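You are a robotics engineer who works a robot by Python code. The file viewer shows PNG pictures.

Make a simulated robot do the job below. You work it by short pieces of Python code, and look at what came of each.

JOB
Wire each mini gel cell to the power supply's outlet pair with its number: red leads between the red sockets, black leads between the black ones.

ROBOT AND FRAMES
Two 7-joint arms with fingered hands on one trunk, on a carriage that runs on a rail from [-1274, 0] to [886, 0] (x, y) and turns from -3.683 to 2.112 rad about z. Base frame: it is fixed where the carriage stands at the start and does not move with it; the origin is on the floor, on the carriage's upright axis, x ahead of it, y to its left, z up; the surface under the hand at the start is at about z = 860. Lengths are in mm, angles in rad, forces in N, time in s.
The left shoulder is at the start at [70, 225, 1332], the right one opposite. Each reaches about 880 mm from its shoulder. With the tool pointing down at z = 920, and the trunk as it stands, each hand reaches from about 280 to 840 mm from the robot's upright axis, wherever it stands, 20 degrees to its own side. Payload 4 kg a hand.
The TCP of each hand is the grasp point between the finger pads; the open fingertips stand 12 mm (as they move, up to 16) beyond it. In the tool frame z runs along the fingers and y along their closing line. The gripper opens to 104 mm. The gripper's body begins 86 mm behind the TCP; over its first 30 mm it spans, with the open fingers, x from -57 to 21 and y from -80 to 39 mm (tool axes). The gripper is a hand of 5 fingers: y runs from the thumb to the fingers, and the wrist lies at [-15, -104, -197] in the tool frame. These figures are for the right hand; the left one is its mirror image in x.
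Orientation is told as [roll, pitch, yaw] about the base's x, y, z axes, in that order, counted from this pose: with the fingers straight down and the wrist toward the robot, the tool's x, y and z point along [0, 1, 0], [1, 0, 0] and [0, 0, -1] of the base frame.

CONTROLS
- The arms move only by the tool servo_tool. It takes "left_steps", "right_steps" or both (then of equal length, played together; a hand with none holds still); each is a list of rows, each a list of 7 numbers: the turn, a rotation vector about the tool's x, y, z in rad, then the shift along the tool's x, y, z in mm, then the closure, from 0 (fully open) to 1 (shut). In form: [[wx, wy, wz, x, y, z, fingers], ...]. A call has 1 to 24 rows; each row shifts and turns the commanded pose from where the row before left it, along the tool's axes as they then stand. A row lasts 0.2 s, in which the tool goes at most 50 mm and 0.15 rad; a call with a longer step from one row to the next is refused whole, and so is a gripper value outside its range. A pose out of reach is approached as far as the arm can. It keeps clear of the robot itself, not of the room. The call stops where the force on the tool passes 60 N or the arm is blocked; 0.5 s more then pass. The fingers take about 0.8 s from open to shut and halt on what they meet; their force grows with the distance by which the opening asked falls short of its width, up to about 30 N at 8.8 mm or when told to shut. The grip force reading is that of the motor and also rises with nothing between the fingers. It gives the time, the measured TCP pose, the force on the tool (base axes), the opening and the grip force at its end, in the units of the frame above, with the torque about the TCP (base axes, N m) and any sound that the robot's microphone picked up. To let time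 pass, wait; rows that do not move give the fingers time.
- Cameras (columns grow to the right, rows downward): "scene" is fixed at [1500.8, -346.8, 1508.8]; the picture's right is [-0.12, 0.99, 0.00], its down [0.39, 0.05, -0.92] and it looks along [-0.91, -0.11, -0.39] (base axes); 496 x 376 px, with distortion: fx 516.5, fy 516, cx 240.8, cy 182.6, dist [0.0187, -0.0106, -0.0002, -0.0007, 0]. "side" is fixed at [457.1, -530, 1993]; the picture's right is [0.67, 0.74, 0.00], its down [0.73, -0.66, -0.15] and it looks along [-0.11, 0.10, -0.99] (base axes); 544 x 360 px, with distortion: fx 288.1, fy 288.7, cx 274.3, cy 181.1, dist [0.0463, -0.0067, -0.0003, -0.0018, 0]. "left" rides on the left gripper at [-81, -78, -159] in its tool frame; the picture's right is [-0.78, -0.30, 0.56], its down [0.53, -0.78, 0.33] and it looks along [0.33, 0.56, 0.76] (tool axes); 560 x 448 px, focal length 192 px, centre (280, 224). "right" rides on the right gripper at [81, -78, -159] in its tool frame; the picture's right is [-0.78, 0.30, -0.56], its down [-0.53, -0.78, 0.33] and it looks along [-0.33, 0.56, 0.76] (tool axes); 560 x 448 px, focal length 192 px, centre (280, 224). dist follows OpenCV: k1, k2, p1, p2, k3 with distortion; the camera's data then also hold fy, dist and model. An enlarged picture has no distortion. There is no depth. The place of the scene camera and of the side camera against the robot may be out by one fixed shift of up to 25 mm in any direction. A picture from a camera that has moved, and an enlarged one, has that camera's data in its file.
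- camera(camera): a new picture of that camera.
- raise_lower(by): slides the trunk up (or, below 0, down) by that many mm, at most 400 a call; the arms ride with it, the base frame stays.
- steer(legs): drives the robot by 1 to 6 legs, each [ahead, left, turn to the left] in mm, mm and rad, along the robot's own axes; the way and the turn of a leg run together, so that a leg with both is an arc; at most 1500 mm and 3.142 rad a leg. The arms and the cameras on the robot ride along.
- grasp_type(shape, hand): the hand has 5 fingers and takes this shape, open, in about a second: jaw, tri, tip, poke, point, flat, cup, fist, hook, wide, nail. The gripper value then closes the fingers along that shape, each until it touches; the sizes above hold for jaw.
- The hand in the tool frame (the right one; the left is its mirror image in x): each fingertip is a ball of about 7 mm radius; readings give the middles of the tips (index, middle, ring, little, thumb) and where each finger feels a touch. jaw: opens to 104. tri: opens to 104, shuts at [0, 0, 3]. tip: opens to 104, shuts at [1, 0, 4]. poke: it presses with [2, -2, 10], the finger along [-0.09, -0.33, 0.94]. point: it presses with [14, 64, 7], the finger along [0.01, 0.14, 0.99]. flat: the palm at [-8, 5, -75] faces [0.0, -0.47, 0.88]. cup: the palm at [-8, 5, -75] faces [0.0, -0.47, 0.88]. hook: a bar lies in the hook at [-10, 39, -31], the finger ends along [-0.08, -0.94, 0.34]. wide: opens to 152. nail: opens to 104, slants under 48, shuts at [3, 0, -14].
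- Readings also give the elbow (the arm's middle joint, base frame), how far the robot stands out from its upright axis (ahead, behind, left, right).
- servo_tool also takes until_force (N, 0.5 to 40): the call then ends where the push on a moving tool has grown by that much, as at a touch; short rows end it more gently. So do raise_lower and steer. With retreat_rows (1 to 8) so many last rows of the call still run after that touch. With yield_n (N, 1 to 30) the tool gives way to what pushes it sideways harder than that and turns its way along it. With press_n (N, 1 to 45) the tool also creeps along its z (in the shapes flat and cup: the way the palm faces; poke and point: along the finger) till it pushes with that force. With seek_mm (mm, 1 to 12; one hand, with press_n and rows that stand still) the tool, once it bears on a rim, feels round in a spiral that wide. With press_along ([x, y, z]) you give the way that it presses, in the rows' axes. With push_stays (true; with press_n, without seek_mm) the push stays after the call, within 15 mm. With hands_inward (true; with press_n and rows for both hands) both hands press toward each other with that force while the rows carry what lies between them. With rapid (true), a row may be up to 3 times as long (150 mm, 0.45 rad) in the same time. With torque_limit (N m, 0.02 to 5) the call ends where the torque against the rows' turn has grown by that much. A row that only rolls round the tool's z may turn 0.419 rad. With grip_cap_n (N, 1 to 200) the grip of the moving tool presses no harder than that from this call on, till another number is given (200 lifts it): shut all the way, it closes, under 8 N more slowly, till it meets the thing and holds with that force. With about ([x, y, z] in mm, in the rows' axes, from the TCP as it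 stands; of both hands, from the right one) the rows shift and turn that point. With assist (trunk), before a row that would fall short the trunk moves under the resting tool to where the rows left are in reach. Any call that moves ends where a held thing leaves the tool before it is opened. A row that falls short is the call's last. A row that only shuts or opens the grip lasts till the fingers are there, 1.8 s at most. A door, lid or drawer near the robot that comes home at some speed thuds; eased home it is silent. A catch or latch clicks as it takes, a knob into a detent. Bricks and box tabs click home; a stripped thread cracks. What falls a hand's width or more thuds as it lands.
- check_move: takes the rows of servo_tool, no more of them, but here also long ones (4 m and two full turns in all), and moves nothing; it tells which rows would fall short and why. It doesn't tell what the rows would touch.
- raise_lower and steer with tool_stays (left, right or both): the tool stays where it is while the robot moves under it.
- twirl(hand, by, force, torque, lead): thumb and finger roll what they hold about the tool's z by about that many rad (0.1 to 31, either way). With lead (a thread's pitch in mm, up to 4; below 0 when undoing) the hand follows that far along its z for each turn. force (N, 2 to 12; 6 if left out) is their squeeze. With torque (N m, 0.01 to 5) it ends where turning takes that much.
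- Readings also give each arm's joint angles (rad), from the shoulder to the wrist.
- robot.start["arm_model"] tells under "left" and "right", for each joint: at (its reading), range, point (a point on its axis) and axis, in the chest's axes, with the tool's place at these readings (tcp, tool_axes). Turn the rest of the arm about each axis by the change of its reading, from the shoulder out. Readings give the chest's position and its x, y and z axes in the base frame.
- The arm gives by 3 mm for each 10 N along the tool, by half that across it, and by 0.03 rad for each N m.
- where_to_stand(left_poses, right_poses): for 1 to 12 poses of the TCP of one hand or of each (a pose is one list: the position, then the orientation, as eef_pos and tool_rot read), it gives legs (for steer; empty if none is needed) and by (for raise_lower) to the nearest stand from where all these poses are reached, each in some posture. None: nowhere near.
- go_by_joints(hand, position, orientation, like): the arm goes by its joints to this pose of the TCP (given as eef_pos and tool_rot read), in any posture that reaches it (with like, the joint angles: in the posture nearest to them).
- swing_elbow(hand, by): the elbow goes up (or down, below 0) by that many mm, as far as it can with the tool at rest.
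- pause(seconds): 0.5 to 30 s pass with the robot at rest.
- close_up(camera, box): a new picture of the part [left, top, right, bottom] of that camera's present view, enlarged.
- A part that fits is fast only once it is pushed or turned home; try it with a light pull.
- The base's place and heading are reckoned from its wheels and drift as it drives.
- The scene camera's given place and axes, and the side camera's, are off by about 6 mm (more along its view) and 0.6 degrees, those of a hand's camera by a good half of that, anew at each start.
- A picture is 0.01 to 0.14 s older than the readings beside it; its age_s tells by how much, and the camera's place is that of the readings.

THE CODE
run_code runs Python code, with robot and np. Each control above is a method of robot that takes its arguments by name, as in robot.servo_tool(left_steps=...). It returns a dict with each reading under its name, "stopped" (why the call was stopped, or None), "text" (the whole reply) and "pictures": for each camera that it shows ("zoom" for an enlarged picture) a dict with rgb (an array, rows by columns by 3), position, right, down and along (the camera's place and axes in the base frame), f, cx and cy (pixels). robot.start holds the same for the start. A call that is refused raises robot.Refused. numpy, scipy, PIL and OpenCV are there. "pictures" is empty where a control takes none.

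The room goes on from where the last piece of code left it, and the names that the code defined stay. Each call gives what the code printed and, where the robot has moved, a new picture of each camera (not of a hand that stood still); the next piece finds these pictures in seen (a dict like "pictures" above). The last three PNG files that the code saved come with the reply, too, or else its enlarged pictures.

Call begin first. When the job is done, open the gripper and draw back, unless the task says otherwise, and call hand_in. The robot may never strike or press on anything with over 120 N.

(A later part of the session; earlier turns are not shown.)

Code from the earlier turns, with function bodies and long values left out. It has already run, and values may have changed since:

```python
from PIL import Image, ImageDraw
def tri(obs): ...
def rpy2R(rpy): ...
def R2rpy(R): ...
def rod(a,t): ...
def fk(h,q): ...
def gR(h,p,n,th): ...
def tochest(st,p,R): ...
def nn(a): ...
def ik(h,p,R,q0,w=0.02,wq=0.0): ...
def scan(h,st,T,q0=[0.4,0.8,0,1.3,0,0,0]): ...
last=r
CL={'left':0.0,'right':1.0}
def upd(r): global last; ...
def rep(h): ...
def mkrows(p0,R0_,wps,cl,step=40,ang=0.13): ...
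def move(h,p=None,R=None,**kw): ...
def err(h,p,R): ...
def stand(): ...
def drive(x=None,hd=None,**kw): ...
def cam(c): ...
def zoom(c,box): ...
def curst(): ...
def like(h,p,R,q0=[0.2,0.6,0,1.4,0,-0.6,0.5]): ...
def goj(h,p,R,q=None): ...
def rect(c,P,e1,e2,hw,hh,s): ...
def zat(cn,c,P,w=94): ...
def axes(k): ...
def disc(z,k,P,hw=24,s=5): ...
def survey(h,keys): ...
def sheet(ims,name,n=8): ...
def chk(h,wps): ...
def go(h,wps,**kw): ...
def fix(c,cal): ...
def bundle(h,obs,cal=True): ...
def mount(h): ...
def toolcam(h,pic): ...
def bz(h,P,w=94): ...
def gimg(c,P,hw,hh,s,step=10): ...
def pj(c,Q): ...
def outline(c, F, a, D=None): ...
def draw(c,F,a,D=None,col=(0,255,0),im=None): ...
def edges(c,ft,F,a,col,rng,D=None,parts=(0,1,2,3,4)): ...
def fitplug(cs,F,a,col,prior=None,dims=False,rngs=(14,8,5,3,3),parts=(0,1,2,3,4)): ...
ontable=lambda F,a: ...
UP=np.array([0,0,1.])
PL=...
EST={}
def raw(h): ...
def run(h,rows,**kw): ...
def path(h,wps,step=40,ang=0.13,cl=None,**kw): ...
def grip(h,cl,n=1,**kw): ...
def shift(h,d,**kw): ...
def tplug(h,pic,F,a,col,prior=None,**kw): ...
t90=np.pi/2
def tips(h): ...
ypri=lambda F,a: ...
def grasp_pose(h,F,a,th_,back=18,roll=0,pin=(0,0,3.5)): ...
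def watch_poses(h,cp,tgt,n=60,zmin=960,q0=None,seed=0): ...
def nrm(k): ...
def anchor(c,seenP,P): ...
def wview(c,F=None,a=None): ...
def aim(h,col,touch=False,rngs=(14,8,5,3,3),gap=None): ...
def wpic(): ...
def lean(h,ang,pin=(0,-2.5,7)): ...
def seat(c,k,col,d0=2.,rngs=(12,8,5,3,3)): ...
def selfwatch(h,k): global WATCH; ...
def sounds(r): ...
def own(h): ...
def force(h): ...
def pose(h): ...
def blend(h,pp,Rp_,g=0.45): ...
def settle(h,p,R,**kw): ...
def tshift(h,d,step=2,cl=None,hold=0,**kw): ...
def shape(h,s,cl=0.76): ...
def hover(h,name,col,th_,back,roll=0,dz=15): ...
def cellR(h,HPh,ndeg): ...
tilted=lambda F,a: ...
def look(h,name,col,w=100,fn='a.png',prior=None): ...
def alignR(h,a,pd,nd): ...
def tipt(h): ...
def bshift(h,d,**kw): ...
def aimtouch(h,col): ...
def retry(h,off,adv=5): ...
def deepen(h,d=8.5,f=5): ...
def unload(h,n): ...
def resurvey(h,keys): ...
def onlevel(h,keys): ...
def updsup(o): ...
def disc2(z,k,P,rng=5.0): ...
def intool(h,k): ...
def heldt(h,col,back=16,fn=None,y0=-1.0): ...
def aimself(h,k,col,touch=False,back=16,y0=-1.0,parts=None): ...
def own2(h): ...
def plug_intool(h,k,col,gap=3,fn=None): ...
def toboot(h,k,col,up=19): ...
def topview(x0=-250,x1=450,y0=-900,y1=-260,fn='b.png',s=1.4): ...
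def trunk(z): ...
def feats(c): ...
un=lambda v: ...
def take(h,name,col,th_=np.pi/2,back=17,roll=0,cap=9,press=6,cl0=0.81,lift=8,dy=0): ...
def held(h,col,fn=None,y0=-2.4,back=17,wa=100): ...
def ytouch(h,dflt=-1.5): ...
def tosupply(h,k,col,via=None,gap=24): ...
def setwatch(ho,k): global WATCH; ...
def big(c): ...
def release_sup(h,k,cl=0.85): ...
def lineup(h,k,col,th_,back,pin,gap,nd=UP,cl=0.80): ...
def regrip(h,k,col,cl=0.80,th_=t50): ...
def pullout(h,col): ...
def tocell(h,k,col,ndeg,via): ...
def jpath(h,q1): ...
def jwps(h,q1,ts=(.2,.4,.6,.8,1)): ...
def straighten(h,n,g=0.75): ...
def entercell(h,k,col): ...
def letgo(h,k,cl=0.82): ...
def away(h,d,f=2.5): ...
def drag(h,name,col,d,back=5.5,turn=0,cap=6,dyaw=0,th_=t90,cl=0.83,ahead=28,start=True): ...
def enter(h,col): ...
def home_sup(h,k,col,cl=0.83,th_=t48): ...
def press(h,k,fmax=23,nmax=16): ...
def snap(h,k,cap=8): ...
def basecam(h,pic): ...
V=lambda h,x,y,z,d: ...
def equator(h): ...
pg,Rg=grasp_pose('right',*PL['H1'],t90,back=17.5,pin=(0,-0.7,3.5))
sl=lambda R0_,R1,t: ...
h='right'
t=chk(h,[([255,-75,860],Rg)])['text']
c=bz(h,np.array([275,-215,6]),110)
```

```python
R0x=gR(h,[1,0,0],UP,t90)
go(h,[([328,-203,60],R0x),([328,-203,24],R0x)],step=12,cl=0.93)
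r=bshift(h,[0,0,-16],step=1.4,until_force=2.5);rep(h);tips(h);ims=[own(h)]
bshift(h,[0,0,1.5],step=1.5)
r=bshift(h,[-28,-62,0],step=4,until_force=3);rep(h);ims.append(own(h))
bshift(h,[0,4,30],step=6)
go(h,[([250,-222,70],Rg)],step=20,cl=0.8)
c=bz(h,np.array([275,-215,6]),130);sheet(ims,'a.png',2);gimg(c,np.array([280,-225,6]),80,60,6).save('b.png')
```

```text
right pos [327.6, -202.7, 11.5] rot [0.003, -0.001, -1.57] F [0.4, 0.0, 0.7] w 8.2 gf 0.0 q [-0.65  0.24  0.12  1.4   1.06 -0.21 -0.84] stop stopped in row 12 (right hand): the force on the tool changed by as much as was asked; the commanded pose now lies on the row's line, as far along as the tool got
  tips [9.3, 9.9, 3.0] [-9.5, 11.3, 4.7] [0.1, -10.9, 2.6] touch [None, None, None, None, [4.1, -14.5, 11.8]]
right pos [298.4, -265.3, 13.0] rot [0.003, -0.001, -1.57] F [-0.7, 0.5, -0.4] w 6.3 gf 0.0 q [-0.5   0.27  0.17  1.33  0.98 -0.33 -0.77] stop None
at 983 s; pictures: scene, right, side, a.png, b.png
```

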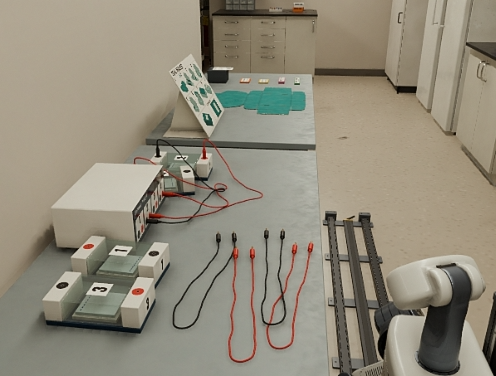

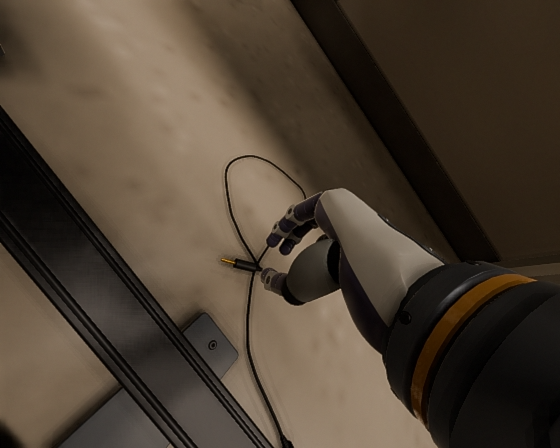

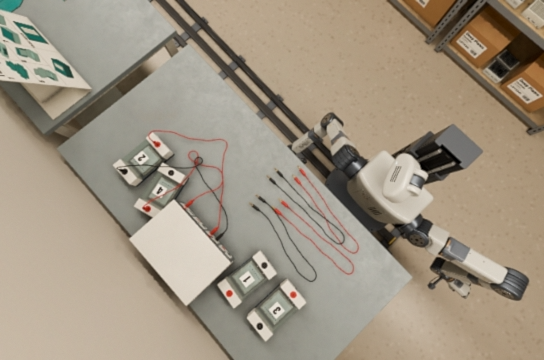

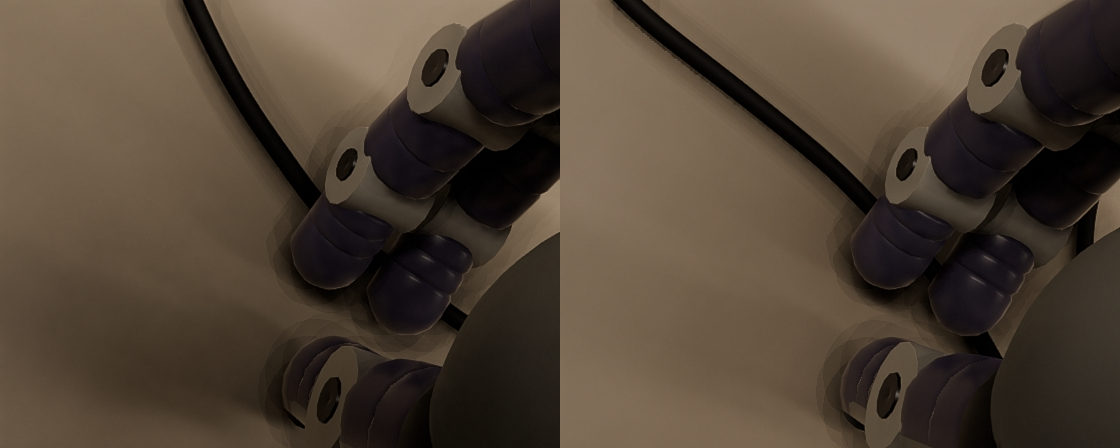

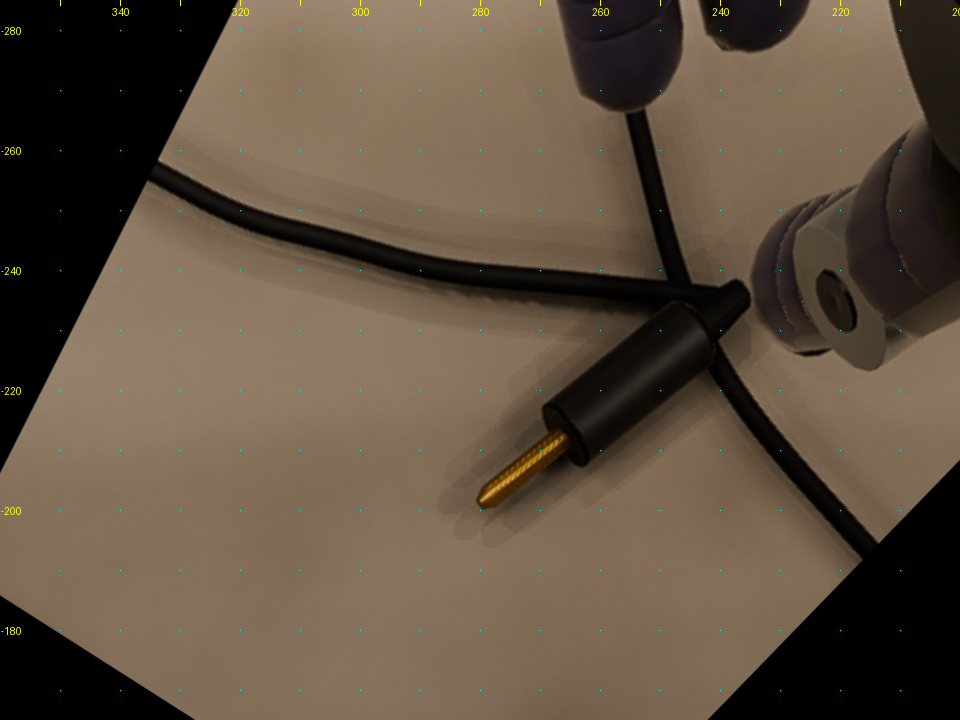

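```python
ZPB=865.5;ZP=5.8
PL['H1']=(np.array([265.5,-212.5,ZP]),un([.75,.66,0]))
try: look(h,'H1','k')
except RuntimeError as e: print(e)
F,a=PL['H1'];pg,Rg=grasp_pose(h,F,a,t90,back=12.5,pin=(0,-0.7,3.5));print(pg)
go(h,[(pg+a*20+[0,0,35],Rg)],step=15,cl=0.84)
settle(h,pg+a*20+[0,0,5],Rg,step=4,until_force=3);rep(h);ims=[own(h)]
r=move(h,pg+[0,0,4],Rg,step=2,until_force=2.5);rep(h);tips(h);ims.append(own(h))
sheet([i[100:448,50:510] for i in ims],'b.png',2)
```

```text
H1 [ 266.02 -212.28    5.8 ] [77.81 62.82 -0.16] (78, 0.5953609241599729)
[ 256.73 -220.68    9.3 ]
right pos [272.6, -208.7, 13.4] rot [-0.003, -0.003, -0.896] F [-0.1, -0.1, -0.1] w 17.6 gf 0.1 q [-0.51  0.5   0.09  1.16  1.71 -0.68 -1.83] stop None
right pos [257.0, -221.1, 13.6] rot [-0.001, -0.002, -0.887] F [0.7, 0.0, 0.2] w 17.6 gf 0.1 q [-0.46  0.52  0.1   1.11  1.72 -0.72 -1.84] stop None
  tips [8.5, 15.0, 3.5] [-8.3, 16.7, 3.6] [0.7, -15.8, 3.8] touch None
at 989 s; pictures: scene, right, side, a.png, b.png
```

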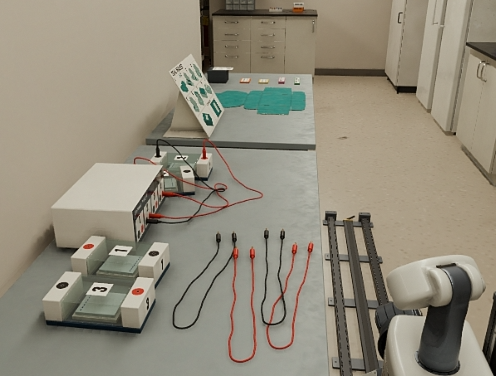

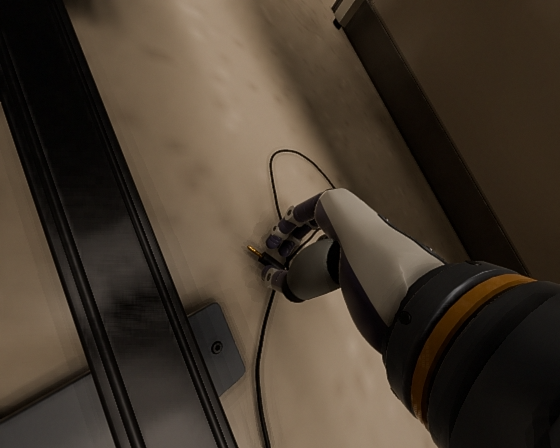

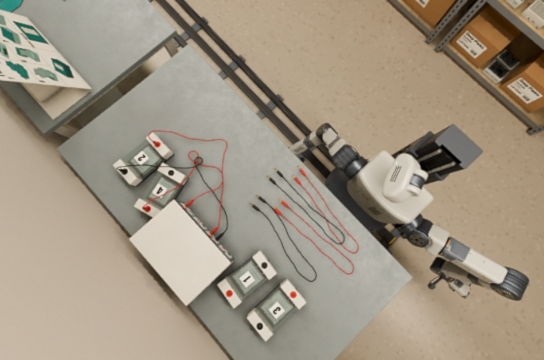

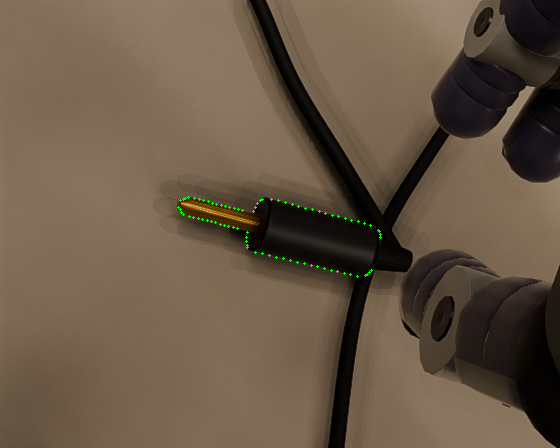

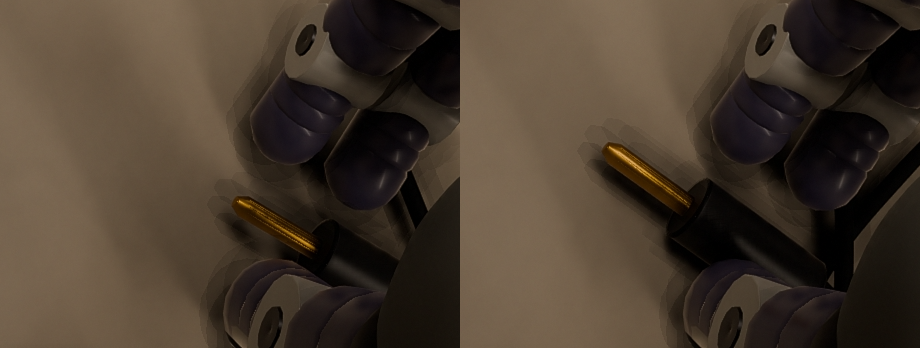

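```python
p,R=pose(h);zz=zoom(h,[215,205,309,280]);c=basecam(h,zz)
F0=p+R@[10,-2,7.5];F,a,_,qq=fitplug([c],F0,R@un([1,.12,0]),'k',prior=lambda F,a:[(F[2]-6.2)*30,a[2]*200],rngs=(20,12,8,5,3,3),parts=(0,1,2,4))
print(F,a,qq,'tool',R.T@(F-p),R.T@a)
im=draw(c,F,a);g=np.clip(255*(zz['rgb']/140.)**.6,0,255).astype(np.uint8);sheet([im,g],'a.png',2)
```

```text
[ 263.96 -212.3     6.2 ] [ 0.83  0.55 -0.01] (65, 0.6347140962977553) tool [10.92 -2.18  7.23] [1.   0.1  0.01]
at 989 s; pictures: a.png
```

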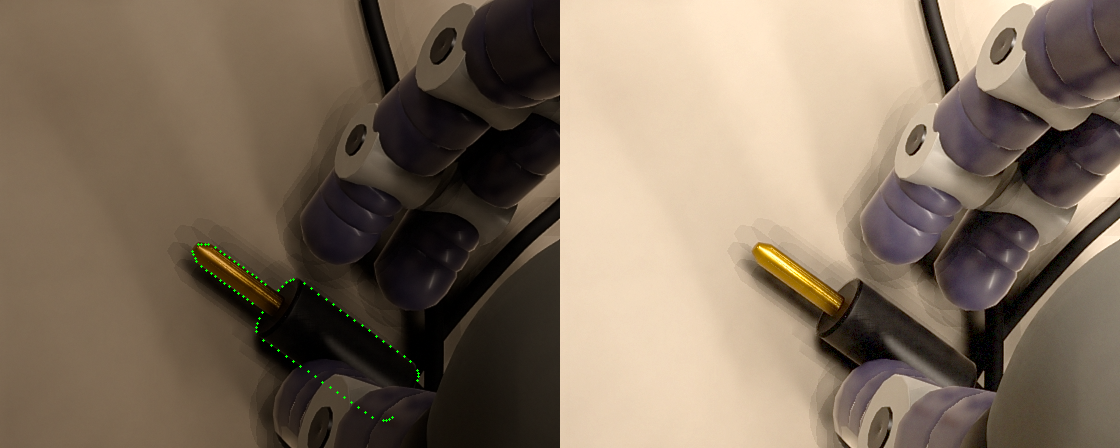

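```python
tshift(h,[-2.5,-2,0],step=1.5);cl0=CL[h]
dn=(pose(h)[1].T@-UP).tolist()
bshift(h,[0,0,-4],step=1,until_force=2.5)
r=run(h,[[0,0,0,0,0,0,cl0]]*4,press_n=7,press_along=dn);rep(h);tips(h)
r=run(h,[[0,0,0,0,0,0,1.0]]*3,press_n=7,press_along=dn,grip_cap_n=10);rep(h);tips(h)
br=lambda im:np.clip(255*(im/150.)**.6,0,255).astype(np.uint8)
ims=[br(own(h))]
shift(h,[0,0,18],step=4);rep(h);tips(h);ims.append(br(own(h)))
sheet([i[100:448,50:510] for i in ims],'b.png',2)
```

```text
right pos [253.5, -220.8, 12.4] rot [0.001, 0.002, -0.891] F [0.25, 1.48, 7.07] w 16.0 gf 0.1 q [-0.45  0.52  0.1   1.09  1.72 -0.72 -1.84] stop None
  tips [8.5, 15.0, 3.5] [-8.3, 16.7, 3.6] [1.3, -15.9, 3.2] touch [None, None, None, None, [5.0, -18.6, 12.1]]
right pos [253.9, -220.3, 13.0] rot [-0.001, 0.002, -0.891] F [-0.36, 2.05, 7.51] w 0.0 gf 10.0 q [-0.45  0.52  0.1   1.09  1.71 -0.72 -1.84] stop None
  tips [9.2, 7.8, 5.5] [-9.2, 6.7, 4.3] [1.5, -13.2, 3.8] touch [[9.9, 4.4, 6.0], [-8.0, 2.4, 5.0], None, None, [1.7, -10.2, 7.5]]
right pos [254.5, -221.0, 28.3] rot [-0.001, 0.002, -0.888] F [0.3, -0.4, -0.1] w 0.0 gf 9.6 q [-0.5   0.54  0.1   1.18  1.7  -0.71 -1.78] stop None
  tips [10.2, 7.8, 4.2] [-9.0, 7.1, 4.2] [0.2, -13.2, 3.4] touch [[9.5, 2.8, 5.7], [-9.4, 3.2, 4.7], None, None, [-0.6, -8.1, 6.3]]
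at 995 s; pictures: scene, right, side, b.png
```

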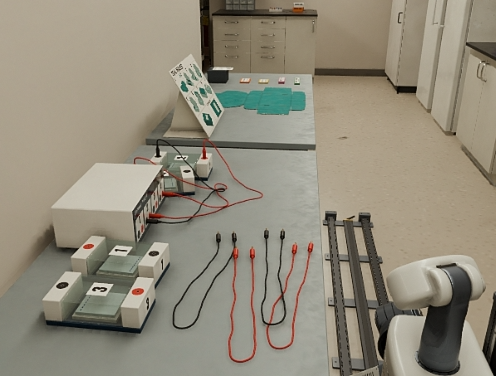

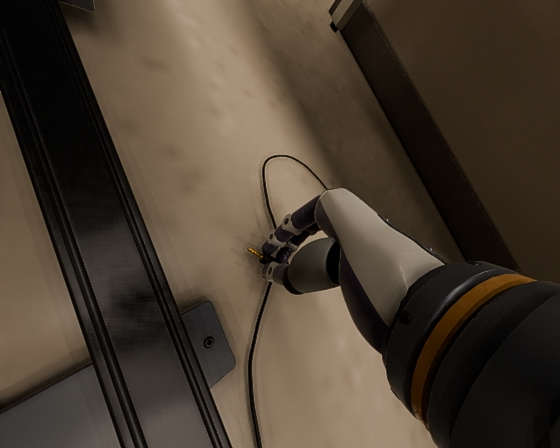

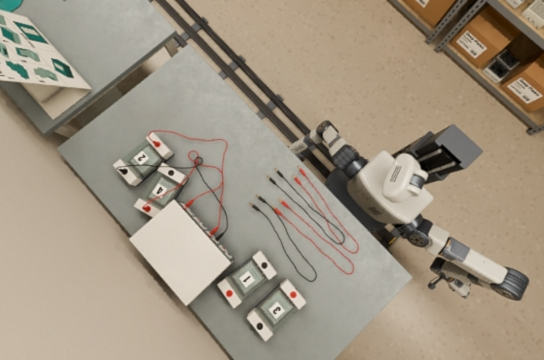

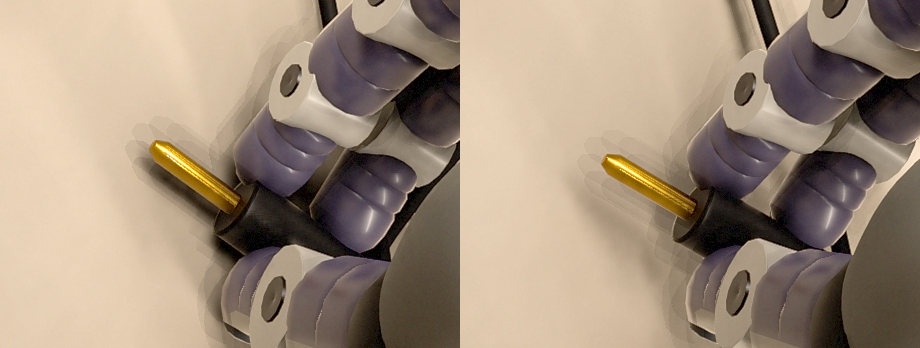

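```python
ims=[]
for i in range(3):
    upd(robot.pause(seconds=4));rep(h);tips(h);ims.append(br(own(h)))
sheet([i[100:448,50:510] for i in ims],'b.png',3)
```

```text
right pos [254.6, -220.8, 28.0] rot [-0.001, 0.002, -0.888] F [0.11, -0.04, 0.05] w 0.0 gf 9.7 q [-0.5   0.54  0.1   1.18  1.7  -0.71 -1.78] stop None
  tips [10.2, 7.8, 4.2] [-9.0, 7.1, 4.2] [0.2, -13.2, 3.4] touch [[10.5, 3.0, 6.0], [-8.9, 3.3, 5.0], None, None, [0.3, -8.1, 6.6]]
right pos [254.6, -220.8, 28.0] rot [-0.001, 0.002, -0.888] F [0.16, 0.02, -0.15] w 0.0 gf 10.5 q [-0.5   0.54  0.1   1.18  1.7  -0.71 -1.78] stop None
  tips [10.2, 7.8, 4.2] [-9.0, 7.1, 4.2] [0.2, -13.2, 3.4] touch [[10.7, 3.4, 6.2], [-9.1, 2.9, 5.1], None, None, [-0.1, -8.6, 6.2]]
right pos [254.6, -220.9, 28.0] rot [-0.001, 0.002, -0.888] F [0.0, -0.07, -0.17] w 0.0 gf 10.1 q [-0.5   0.54  0.1   1.18  1.7  -0.71 -1.78] stop None
  tips [10.2, 7.8, 4.2] [-9.0, 7.1, 4.2] [0.2, -13.2, 3.4] touch [[10.1, 2.7, 6.2], [-9.7, 3.0, 4.7], None, None, [-0.8, -8.0, 6.4]]
at 1007 s; pictures: scene, side, b.png
```

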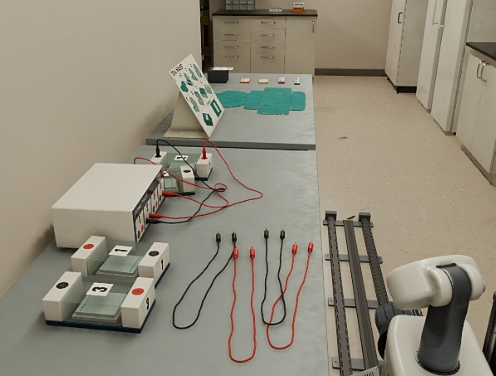

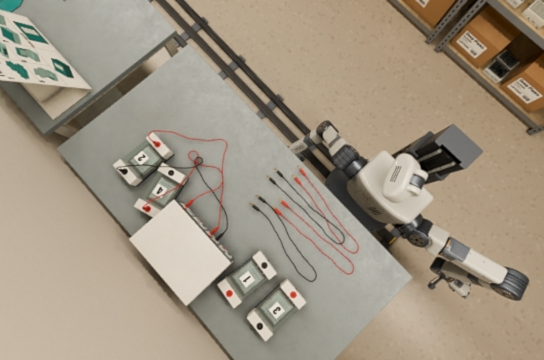

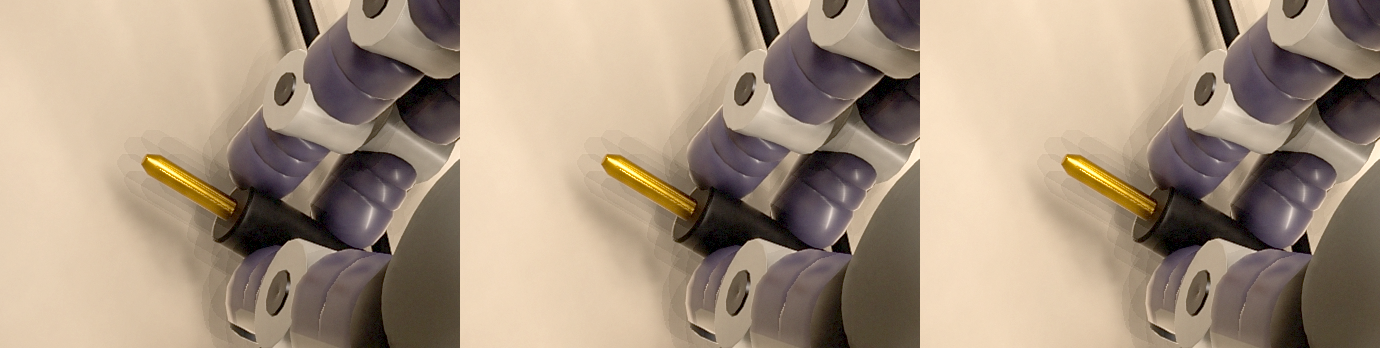

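```python
R80=gR(h,nn(82),UP,t90)
t=chk(h,[([285,-212,24],R80),([285,-212,12],R80)])['text'];print(t)
go(h,[([272,-222,24],gR(h,nn(62),UP,t90)),([285,-212,22],R80)],step=6,ang=0.06);rep(h);tips(h)
bshift(h,[0,0,-14],step=1.4,until_force=2.5);rep(h)
grip(h,0.84,3);bshift(h,[0,0,2.5],step=1.5,hold=2)
p,R=pose(h);zz=zoom(h,[215,205,309,280]);c=basecam(h,zz)
F0=p+R@[12,-2,7.5];F,a,_,qq=fitplug([c],F0,R@un([1,0,0]),'k',prior=lambda F,a:[(F[2]-5.8)*30,a[2]*200],rngs=(20,12,8,5,3,3),parts=(0,1,2,4))
print(F,a,qq,'tool',R.T@(F-p),R.T@a)
im=draw(c,F,a);sheet([im,br(zz['rgb'])],'a.png',2)
```

```text
every row is in reach
right fingertips at the last pose, as now bent (base frame): [[294.0, -203.0, 6.0], [291.0, -222.0, 7.0], [276.0, -236.0, 76.0], [273.0, -248.0, 81.0], [272.0, -210.0, 7.0]]
right pos [284.1, -211.7, 21.8] rot [-0.002, 0.001, -0.137] F [0.1, -1.0, 0.4] w 0.0 gf 9.8 q [-0.32  0.63 -0.12  1.07  1.57 -1.05 -2.18] stop None
  tips [10.2, 7.8, 4.2] [-9.0, 7.1, 4.2] [0.2, -13.2, 3.4] touch [[9.6, 3.5, 5.8], [-9.5, 3.3, 4.8], None, None, [-0.8, -8.9, 6.0]]
right pos [284.5, -212.8, 13.9] rot [-0.002, 0.001, -0.139] F [-0.1, -0.4, 2.1] w 0.0 gf 10.2 q [-0.29  0.62 -0.13  1.03  1.57 -1.05 -2.21] stop stopped in row 8 (right hand): the force on the tool changed by as much as was asked; the commanded pose now lies on the row's line, as far along as the tool got
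[ 281.92 -201.66    5.8 ] [ 0.18  0.98 -0.01] (65, 0.4288168937482952) tool [10.17 -4.49 10.17] [1.   0.04 0.01]
at 1015 s; pictures: scene, right, side, a.png
```

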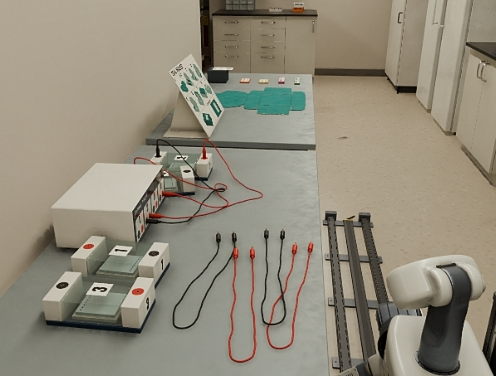

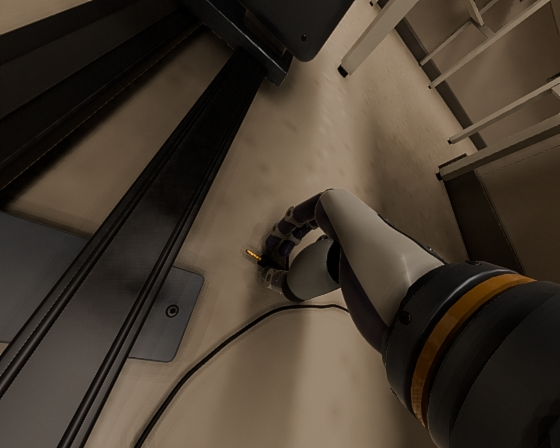

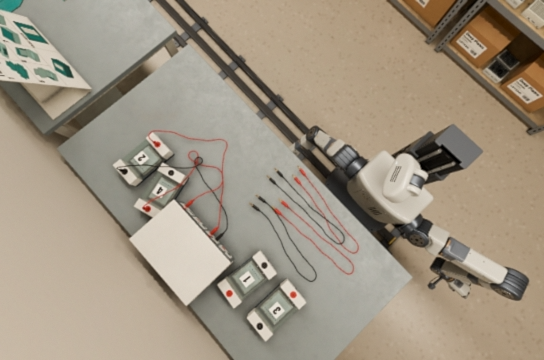

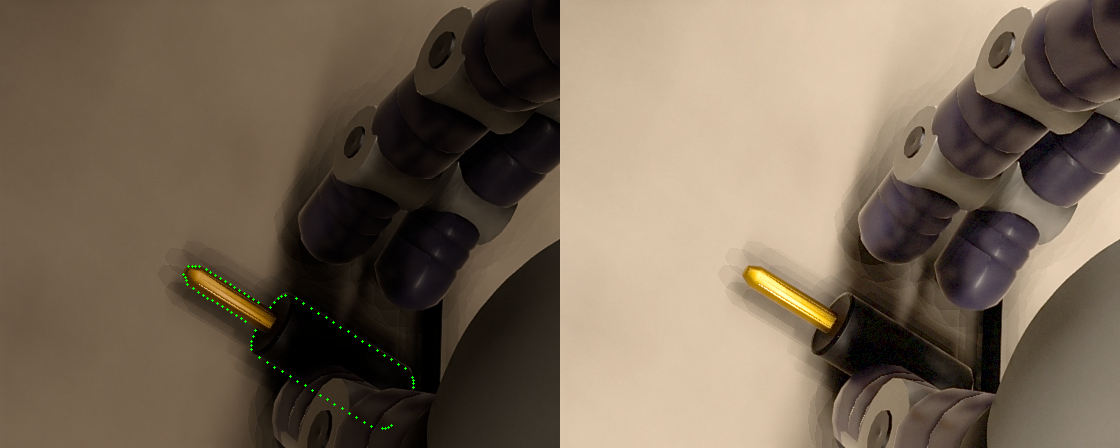

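```python
bshift(h,[0,0,25],step=5);go(h,[([285,-235,65],R80)],step=12)
c=bz(h,np.array([285,-220,6]),150);c['rgb']=br(c['rgb']);gimg(c,np.array([295,-235,6]),80,60,6).save('b.png')
```

```text
at 1017 s; pictures: scene, right, side, b.png
```

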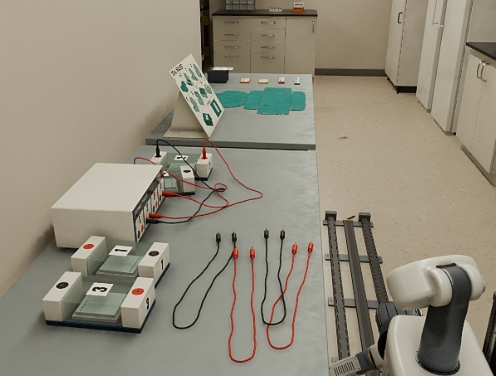

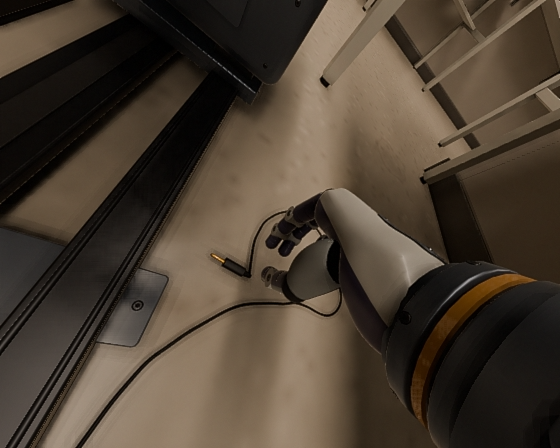

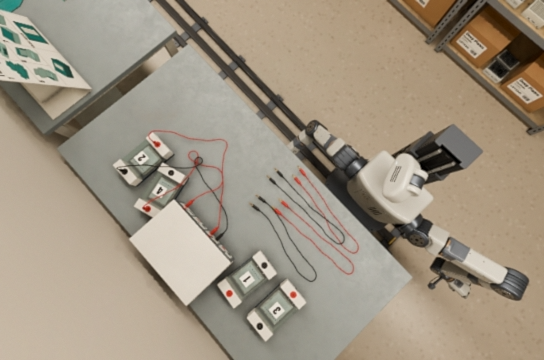

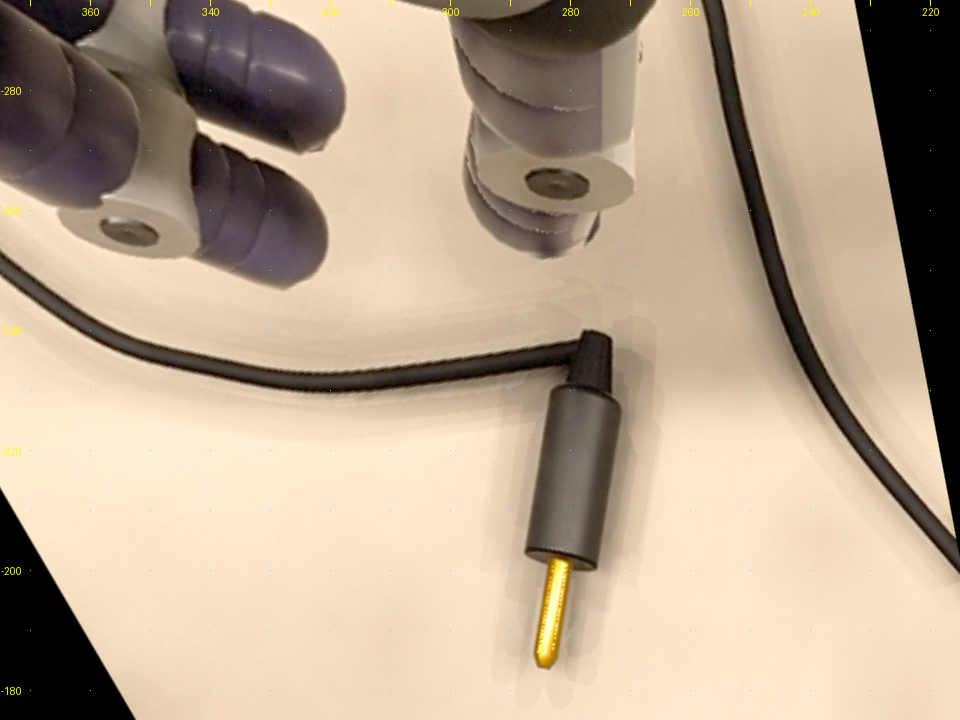

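```python
PL['H1']=(np.array([281.5,-202.3,ZP]),un([.14,.99,0]));look(h,'H1','k')
F,a=PL['H1'];pg,Rg=grasp_pose(h,F,a,t90,back=15,roll=1.5,pin=(0,-0.7,3.5))
go(h,[(pg+a*7+[0,0,25],Rg)],step=15,cl=0.83)
settle(h,pg+a*7+[0,0,5],Rg,step=4,until_force=3)
r=move(h,pg+[0,0,4],Rg,step=2,until_force=2.5);rep(h)
p,R=pose(h);zz=zoom(h,[215,205,309,280]);c=basecam(h,zz)
F,a,_,qq=fitplug([c],F,a,'k',prior=lambda F,a:[(F[2]-5.8)*30,a[2]*200],rngs=(20,12,8,5,3,3),parts=(0,1,2,4));print(qq,'tool',R.T@(F-p),R.T@a)
ims=[br(zz['rgb'])];cl0=CL[h];dn=(pose(h)[1].T@-UP).tolist()
bshift(h,[0,0,-4],step=1,until_force=2.5)
r=run(h,[[0,0,0,0,0,0,cl0]]*4,press_n=7,press_along=dn);rep(h);tips(h)
r=run(h,[[0,0,0,0,0,0,1.0]]*3,press_n=7,press_along=dn,grip_cap_n=10);rep(h);tips(h);ims.append(br(own(h)))
shift(h,[0,0,18],step=4);rep(h);tips(h);ims.append(br(own(h)))
def wedge(h,n=4):
    T=[];
    for i in range(n):
        grip(h,1.0,1);t=last.get(h+'_touch')
        if t and all(t[j] is not None for j in(0,1,4)):T.append([t[j] for j in(0,1,4)])
    T=np.mean(T,0);print('touch',T.round(1).tolist());return T
wedge(h);sheet([i[100:448,50:510] for i in ims],'b.png',3)
```

```text
H1 [ 281.61 -201.27    5.8 ] [15.65 98.77  0.06] (82, 0.7791326806282028)
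right pos [279.9, -216.7, 13.0] rot [0.007, 0.023, -0.157] F [-0.2, -1.4, 0.9] w 17.2 gf 0.0 q [-0.28  0.62 -0.13  1.02  1.54 -1.04 -2.17] stop None
(66, 0.8025381197853299) tool [14.4   0.68  7.38] [ 1.   -0.01  0.01]
right pos [280.3, -215.6, 11.8] rot [0.009, 0.025, -0.157] F [0.31, 0.93, 6.17] w 17.4 gf 0.0 q [-0.28  0.61 -0.13  1.02  1.54 -1.04 -2.17] stop None
  tips [9.2, 15.5, 4.9] [-8.7, 15.4, 4.2] [0.6, -17.0, 2.8] touch [[6.1, 17.1, 11.4], [-13.0, 13.4, 12.7], None, None, None]
right pos [280.9, -216.1, 14.0] rot [0.007, 0.025, -0.159] F [3.03, -0.29, 7.64] w 2.7 gf 9.4 q [-0.28  0.61 -0.13  1.03  1.54 -1.04 -2.17] stop None
  tips [9.5, 11.5, 5.0] [-7.2, 9.0, 3.9] [0.2, -10.8, 2.9] touch [[7.7, 8.6, 8.7], [-7.8, 4.2, 5.7], None, None, [-0.5, -6.0, 6.3]]
STOPPED stopped in row 5 (right hand): the held thing left the tool; the commanded pose is now the measured one
right pos [279.9, -215.5, 24.7] rot [0.007, 0.025, -0.159] F [-0.7, 0.2, -0.1] w 0.0 gf 10.4 q [-0.32  0.63 -0.11  1.09  1.54 -1.04 -2.13] stop stopped in row 5 (right hand): the held thing left the tool; the commanded pose is now the measured one
  tips [8.9, 5.2, 3.3] [-9.2, 5.1, 4.1] [-0.8, -3.9, 1.4] touch None
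touch nan
at 1028 s; pictures: scene, right, side, a.png, b.png
```

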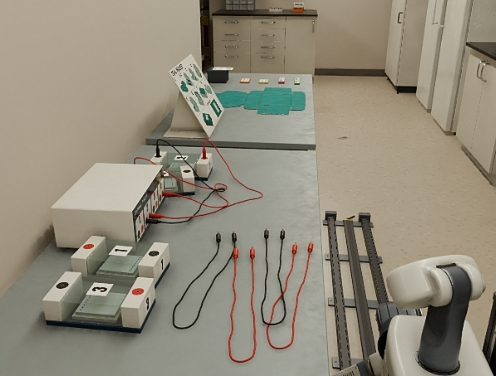

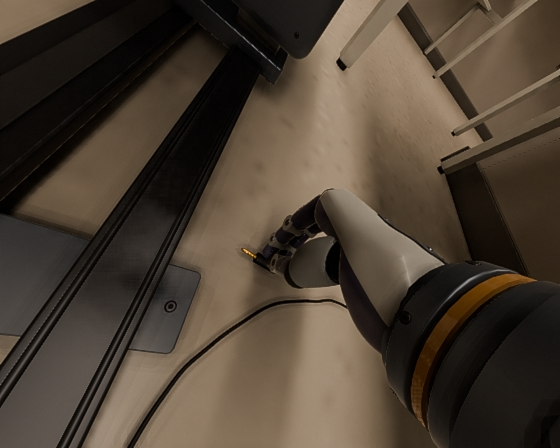

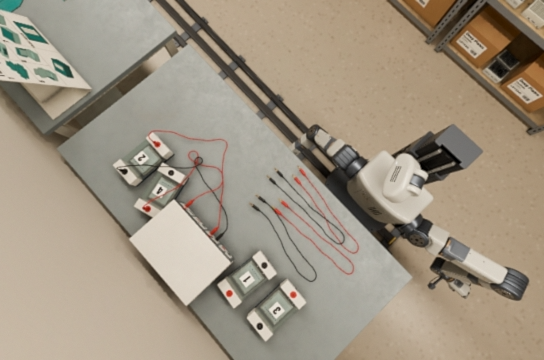

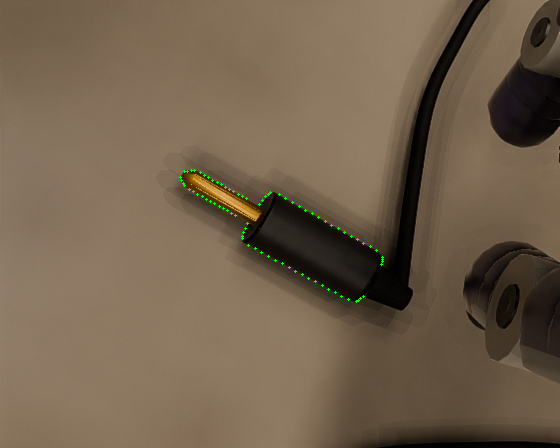

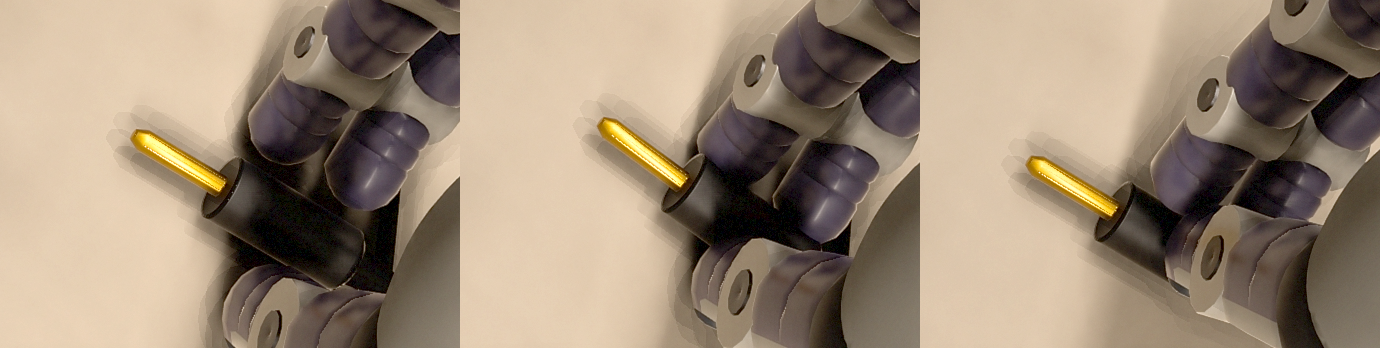

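```python
grip(h,0.8,2);R80=gR(h,nn(82),UP,t90)
go(h,[([283,-230,75],R80)],step=12)
look(h,'H1','k')
upd(robot.grasp_type(shape='nail',hand=h));CL[h]=0.
for cl in(0.6,0.72,0.78,0.85,0.92,1.0,0.78):
    grip(h,cl,3);print(cl,last['right_gripper_width'],last['right_fingertips'])
Image.fromarray(br(zoom(h,[200,180,340,292])['rgb'])).save('b.png')
```

```text
H1 [ 280.58 -200.99    5.8 ] [16.99 98.55  0.01] (82, 0.6556281031663038)
0.6 42.0 [[1.5, 27.9, -13.6], [-9.6, -3.6, -47.6], [-25.0, -7.1, -55.7], [-36.4, -8.1, -62.1], [0.8, -28.6, -14.7]]
0.72 28.7 [[2.3, 22.2, -13.2], [-9.6, -3.6, -47.6], [-25.0, -7.1, -55.7], [-36.4, -8.1, -62.1], [1.5, -21.6, -14.8]]
0.78 22.7 [[2.1, 18.6, -14.1], [-9.6, -3.6, -47.6], [-24.5, -7.1, -55.2], [-36.9, -8.4, -62.7], [2.5, -19.0, -15.2]]
0.85 15.9 [[3.5, 15.8, -13.3], [-9.6, -3.6, -47.6], [-24.5, -7.1, -55.2], [-37.6, -8.6, -61.4], [2.4, -15.9, -14.6]]
0.92 7.9 [[4.0, 11.1, -14.1], [-8.6, -4.4, -48.7], [-24.9, -7.2, -56.0], [-37.0, -8.1, -61.7], [3.0, -11.2, -14.6]]
1.0 0.1 [[8.7, 2.2, -13.7], [-9.2, -4.0, -52.9], [-24.9, -8.1, -61.1], [-36.0, -7.8, -66.2], [2.7, -5.5, -16.3]]
0.78 22.4 [[1.7, 18.7, -13.9], [-7.2, -4.1, -46.9], [-24.5, -6.1, -55.9], [-37.0, -8.5, -61.7], [2.8, -18.9, -15.2]]
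at 1042 s; pictures: scene, right, side, a.png, b.png
```

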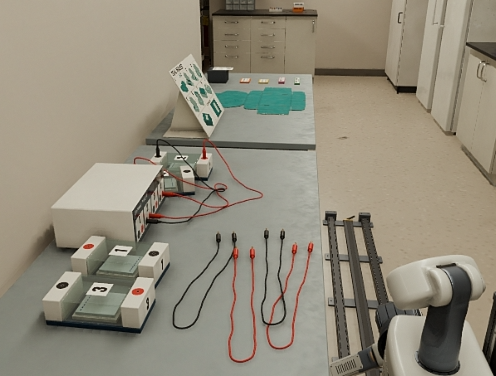

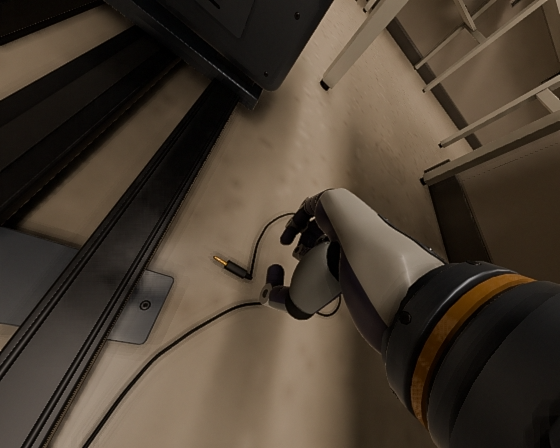

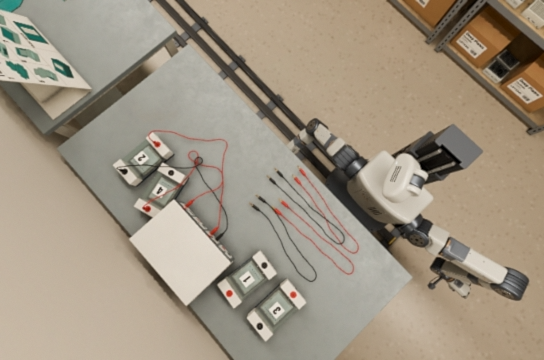

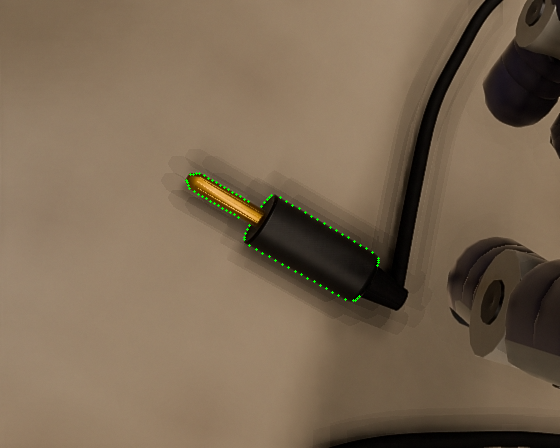

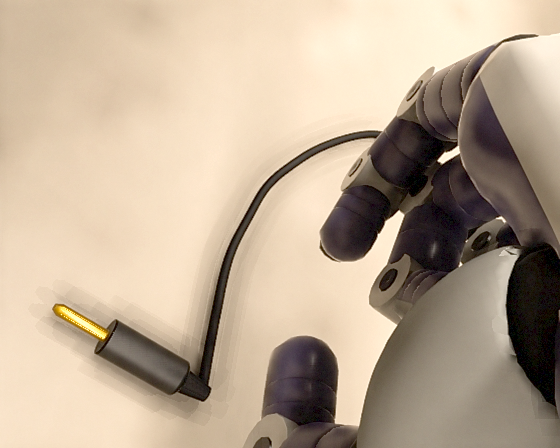

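```python
F,a=PL['H1'];pg,Rg=grasp_pose(h,F,a,t90,back=17,roll=0,pin=(3,0,-14));print(pg)
go(h,[(pg+[0,0,35],Rg)],step=15);settle(h,pg+[0,0,12],Rg,step=5,until_force=3)
ownn=lambda:br(zoom(h,[225,200,339,291])['rgb'])
r=bshift(h,[0,0,-14],step=1.4,until_force=2.5);rep(h);tips(h);ims=[ownn()]
dn=[0,0,1];cl0=CL[h]
r=run(h,[[0,0,0,0,0,0,cl0]]*3,press_n=3);rep(h);tips(h)
r=run(h,[[0,0,0,0,0,0,1.0]]*3,press_n=3,grip_cap_n=5);rep(h);tips(h);ims.append(ownn())
shift(h,[0,0,20],step=8);rep(h);tips(h);ims.append(ownn())
sheet(ims,'b.png',3)
```

```text
[ 277.18 -220.7    -8.2 ]
right pos [277.1, -220.3, -7.1] rot [-0.002, -0.005, -0.171] F [0.8, -0.3, 1.1] w 23.1 gf 0.1 q [-0.2   0.57 -0.11  0.85  1.57 -1.07 -2.29] stop stopped in row 10 (right hand): the force on the tool changed by as much as was asked; the commanded pose now lies on the row's line, as far along as the tool got
  tips [1.7, 18.7, -13.9] [-7.2, -4.1, -46.9] [2.8, -18.9, -15.2] touch [[6.3, 15.1, -7.4], None, None, None, None]
right pos [277.6, -220.7, -6.9] rot [-0.003, 0.0, -0.173] F [0.83, -0.02, 2.66] w 21.9 gf 0.1 q [-0.2   0.57 -0.11  0.86  1.56 -1.06 -2.29] stop None
  tips [2.4, 18.1, -14.4] [-7.2, -4.1, -46.9] [2.8, -18.9, -15.2] touch [[5.9, 14.0, -6.2], None, None, None, None]
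right pos [276.9, -220.8, -8.1] rot [-0.004, 0.003, -0.172] F [-0.55, 0.48, 3.58] w 8.7 gf 5.3 q [-0.2   0.57 -0.11  0.85  1.56 -1.06 -2.29] stop None
  tips [4.3, 9.0, -15.6] [-8.2, -2.4, -55.3] [3.5, -13.2, -15.6] touch [[3.1, 7.1, -12.3], None, None, None, [2.7, -7.8, -14.1]]
right pos [276.8, -219.8, 10.6] rot [-0.006, 0.005, -0.172] F [0.5, 0.5, -0.6] w 7.8 gf 4.9 q [-0.27  0.6  -0.1   0.99  1.56 -1.06 -2.21] stop None
  tips [3.2, 10.3, -14.1] [-8.2, -2.4, -55.3] [2.9, -13.4, -14.6] touch [[2.2, 4.6, -14.0], None, None, None, [2.7, -7.2, -13.7]]
at 1052 s; pictures: scene, right, side, b.png
```

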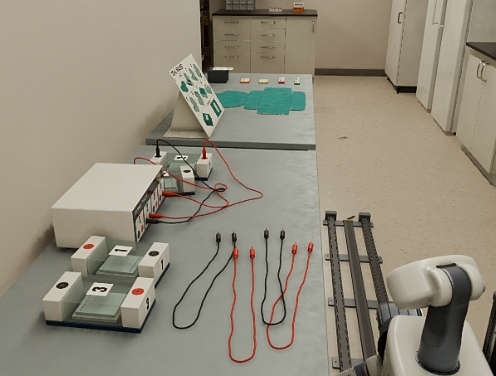

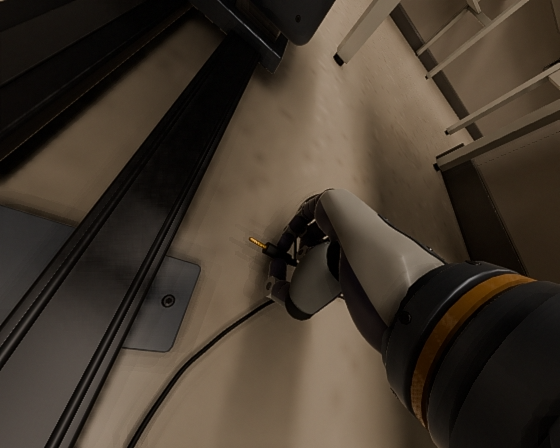

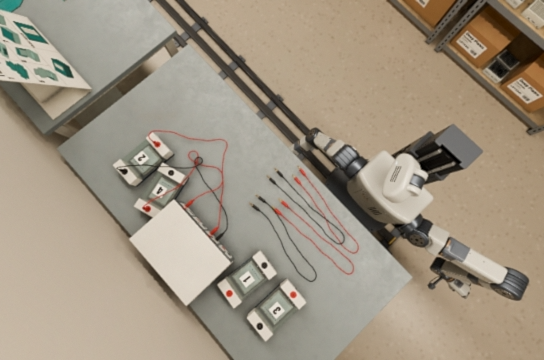

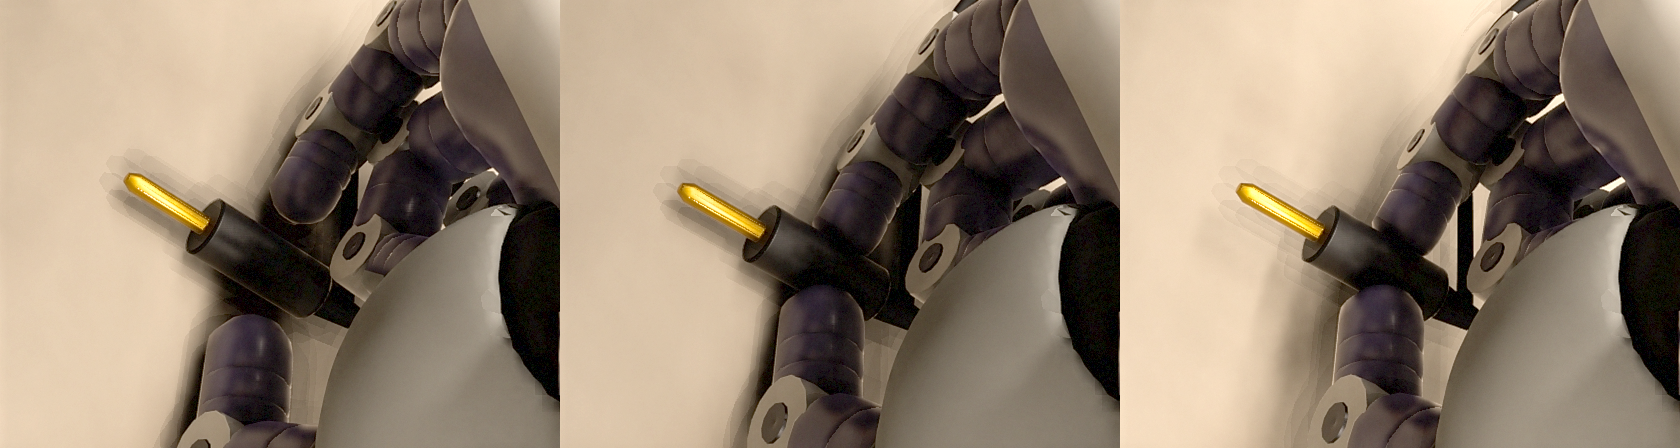

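```python
ims=[]
for d in([0,0,35],[0,10,50]):
    r=shift(h,d,step=8);rep(h);tips(h);ims.append(ownn())
    if r['stopped']:break
sheet(ims,'b.png',2)
```

```text
right pos [277.4, -221.1, 46.0] rot [-0.006, 0.005, -0.172] F [0.1, 0.5, 0.1] w 7.8 gf 4.6 q [-0.37  0.66 -0.07  1.18  1.56 -1.06 -2.09] stop None
  tips [3.2, 10.3, -14.1] [-8.2, -2.4, -55.3] [2.9, -13.4, -14.6] touch [[2.9, 5.3, -14.3], None, None, None, [3.1, -7.5, -13.6]]
right pos [277.9, -210.1, 96.1] rot [-0.006, 0.003, -0.173] F [-0.1, -0.1, 0.0] w 7.8 gf 5.5 q [-0.53  0.74  0.02  1.41  1.58 -1.06 -1.97] stop None
  tips [3.2, 10.3, -14.1] [-8.2, -2.4, -55.3] [2.9, -13.4, -14.6] touch [[3.4, 5.0, -14.4], None, None, None, [2.9, -7.7, -14.1]]
at 1055 s; pictures: scene, right, side, b.png
```

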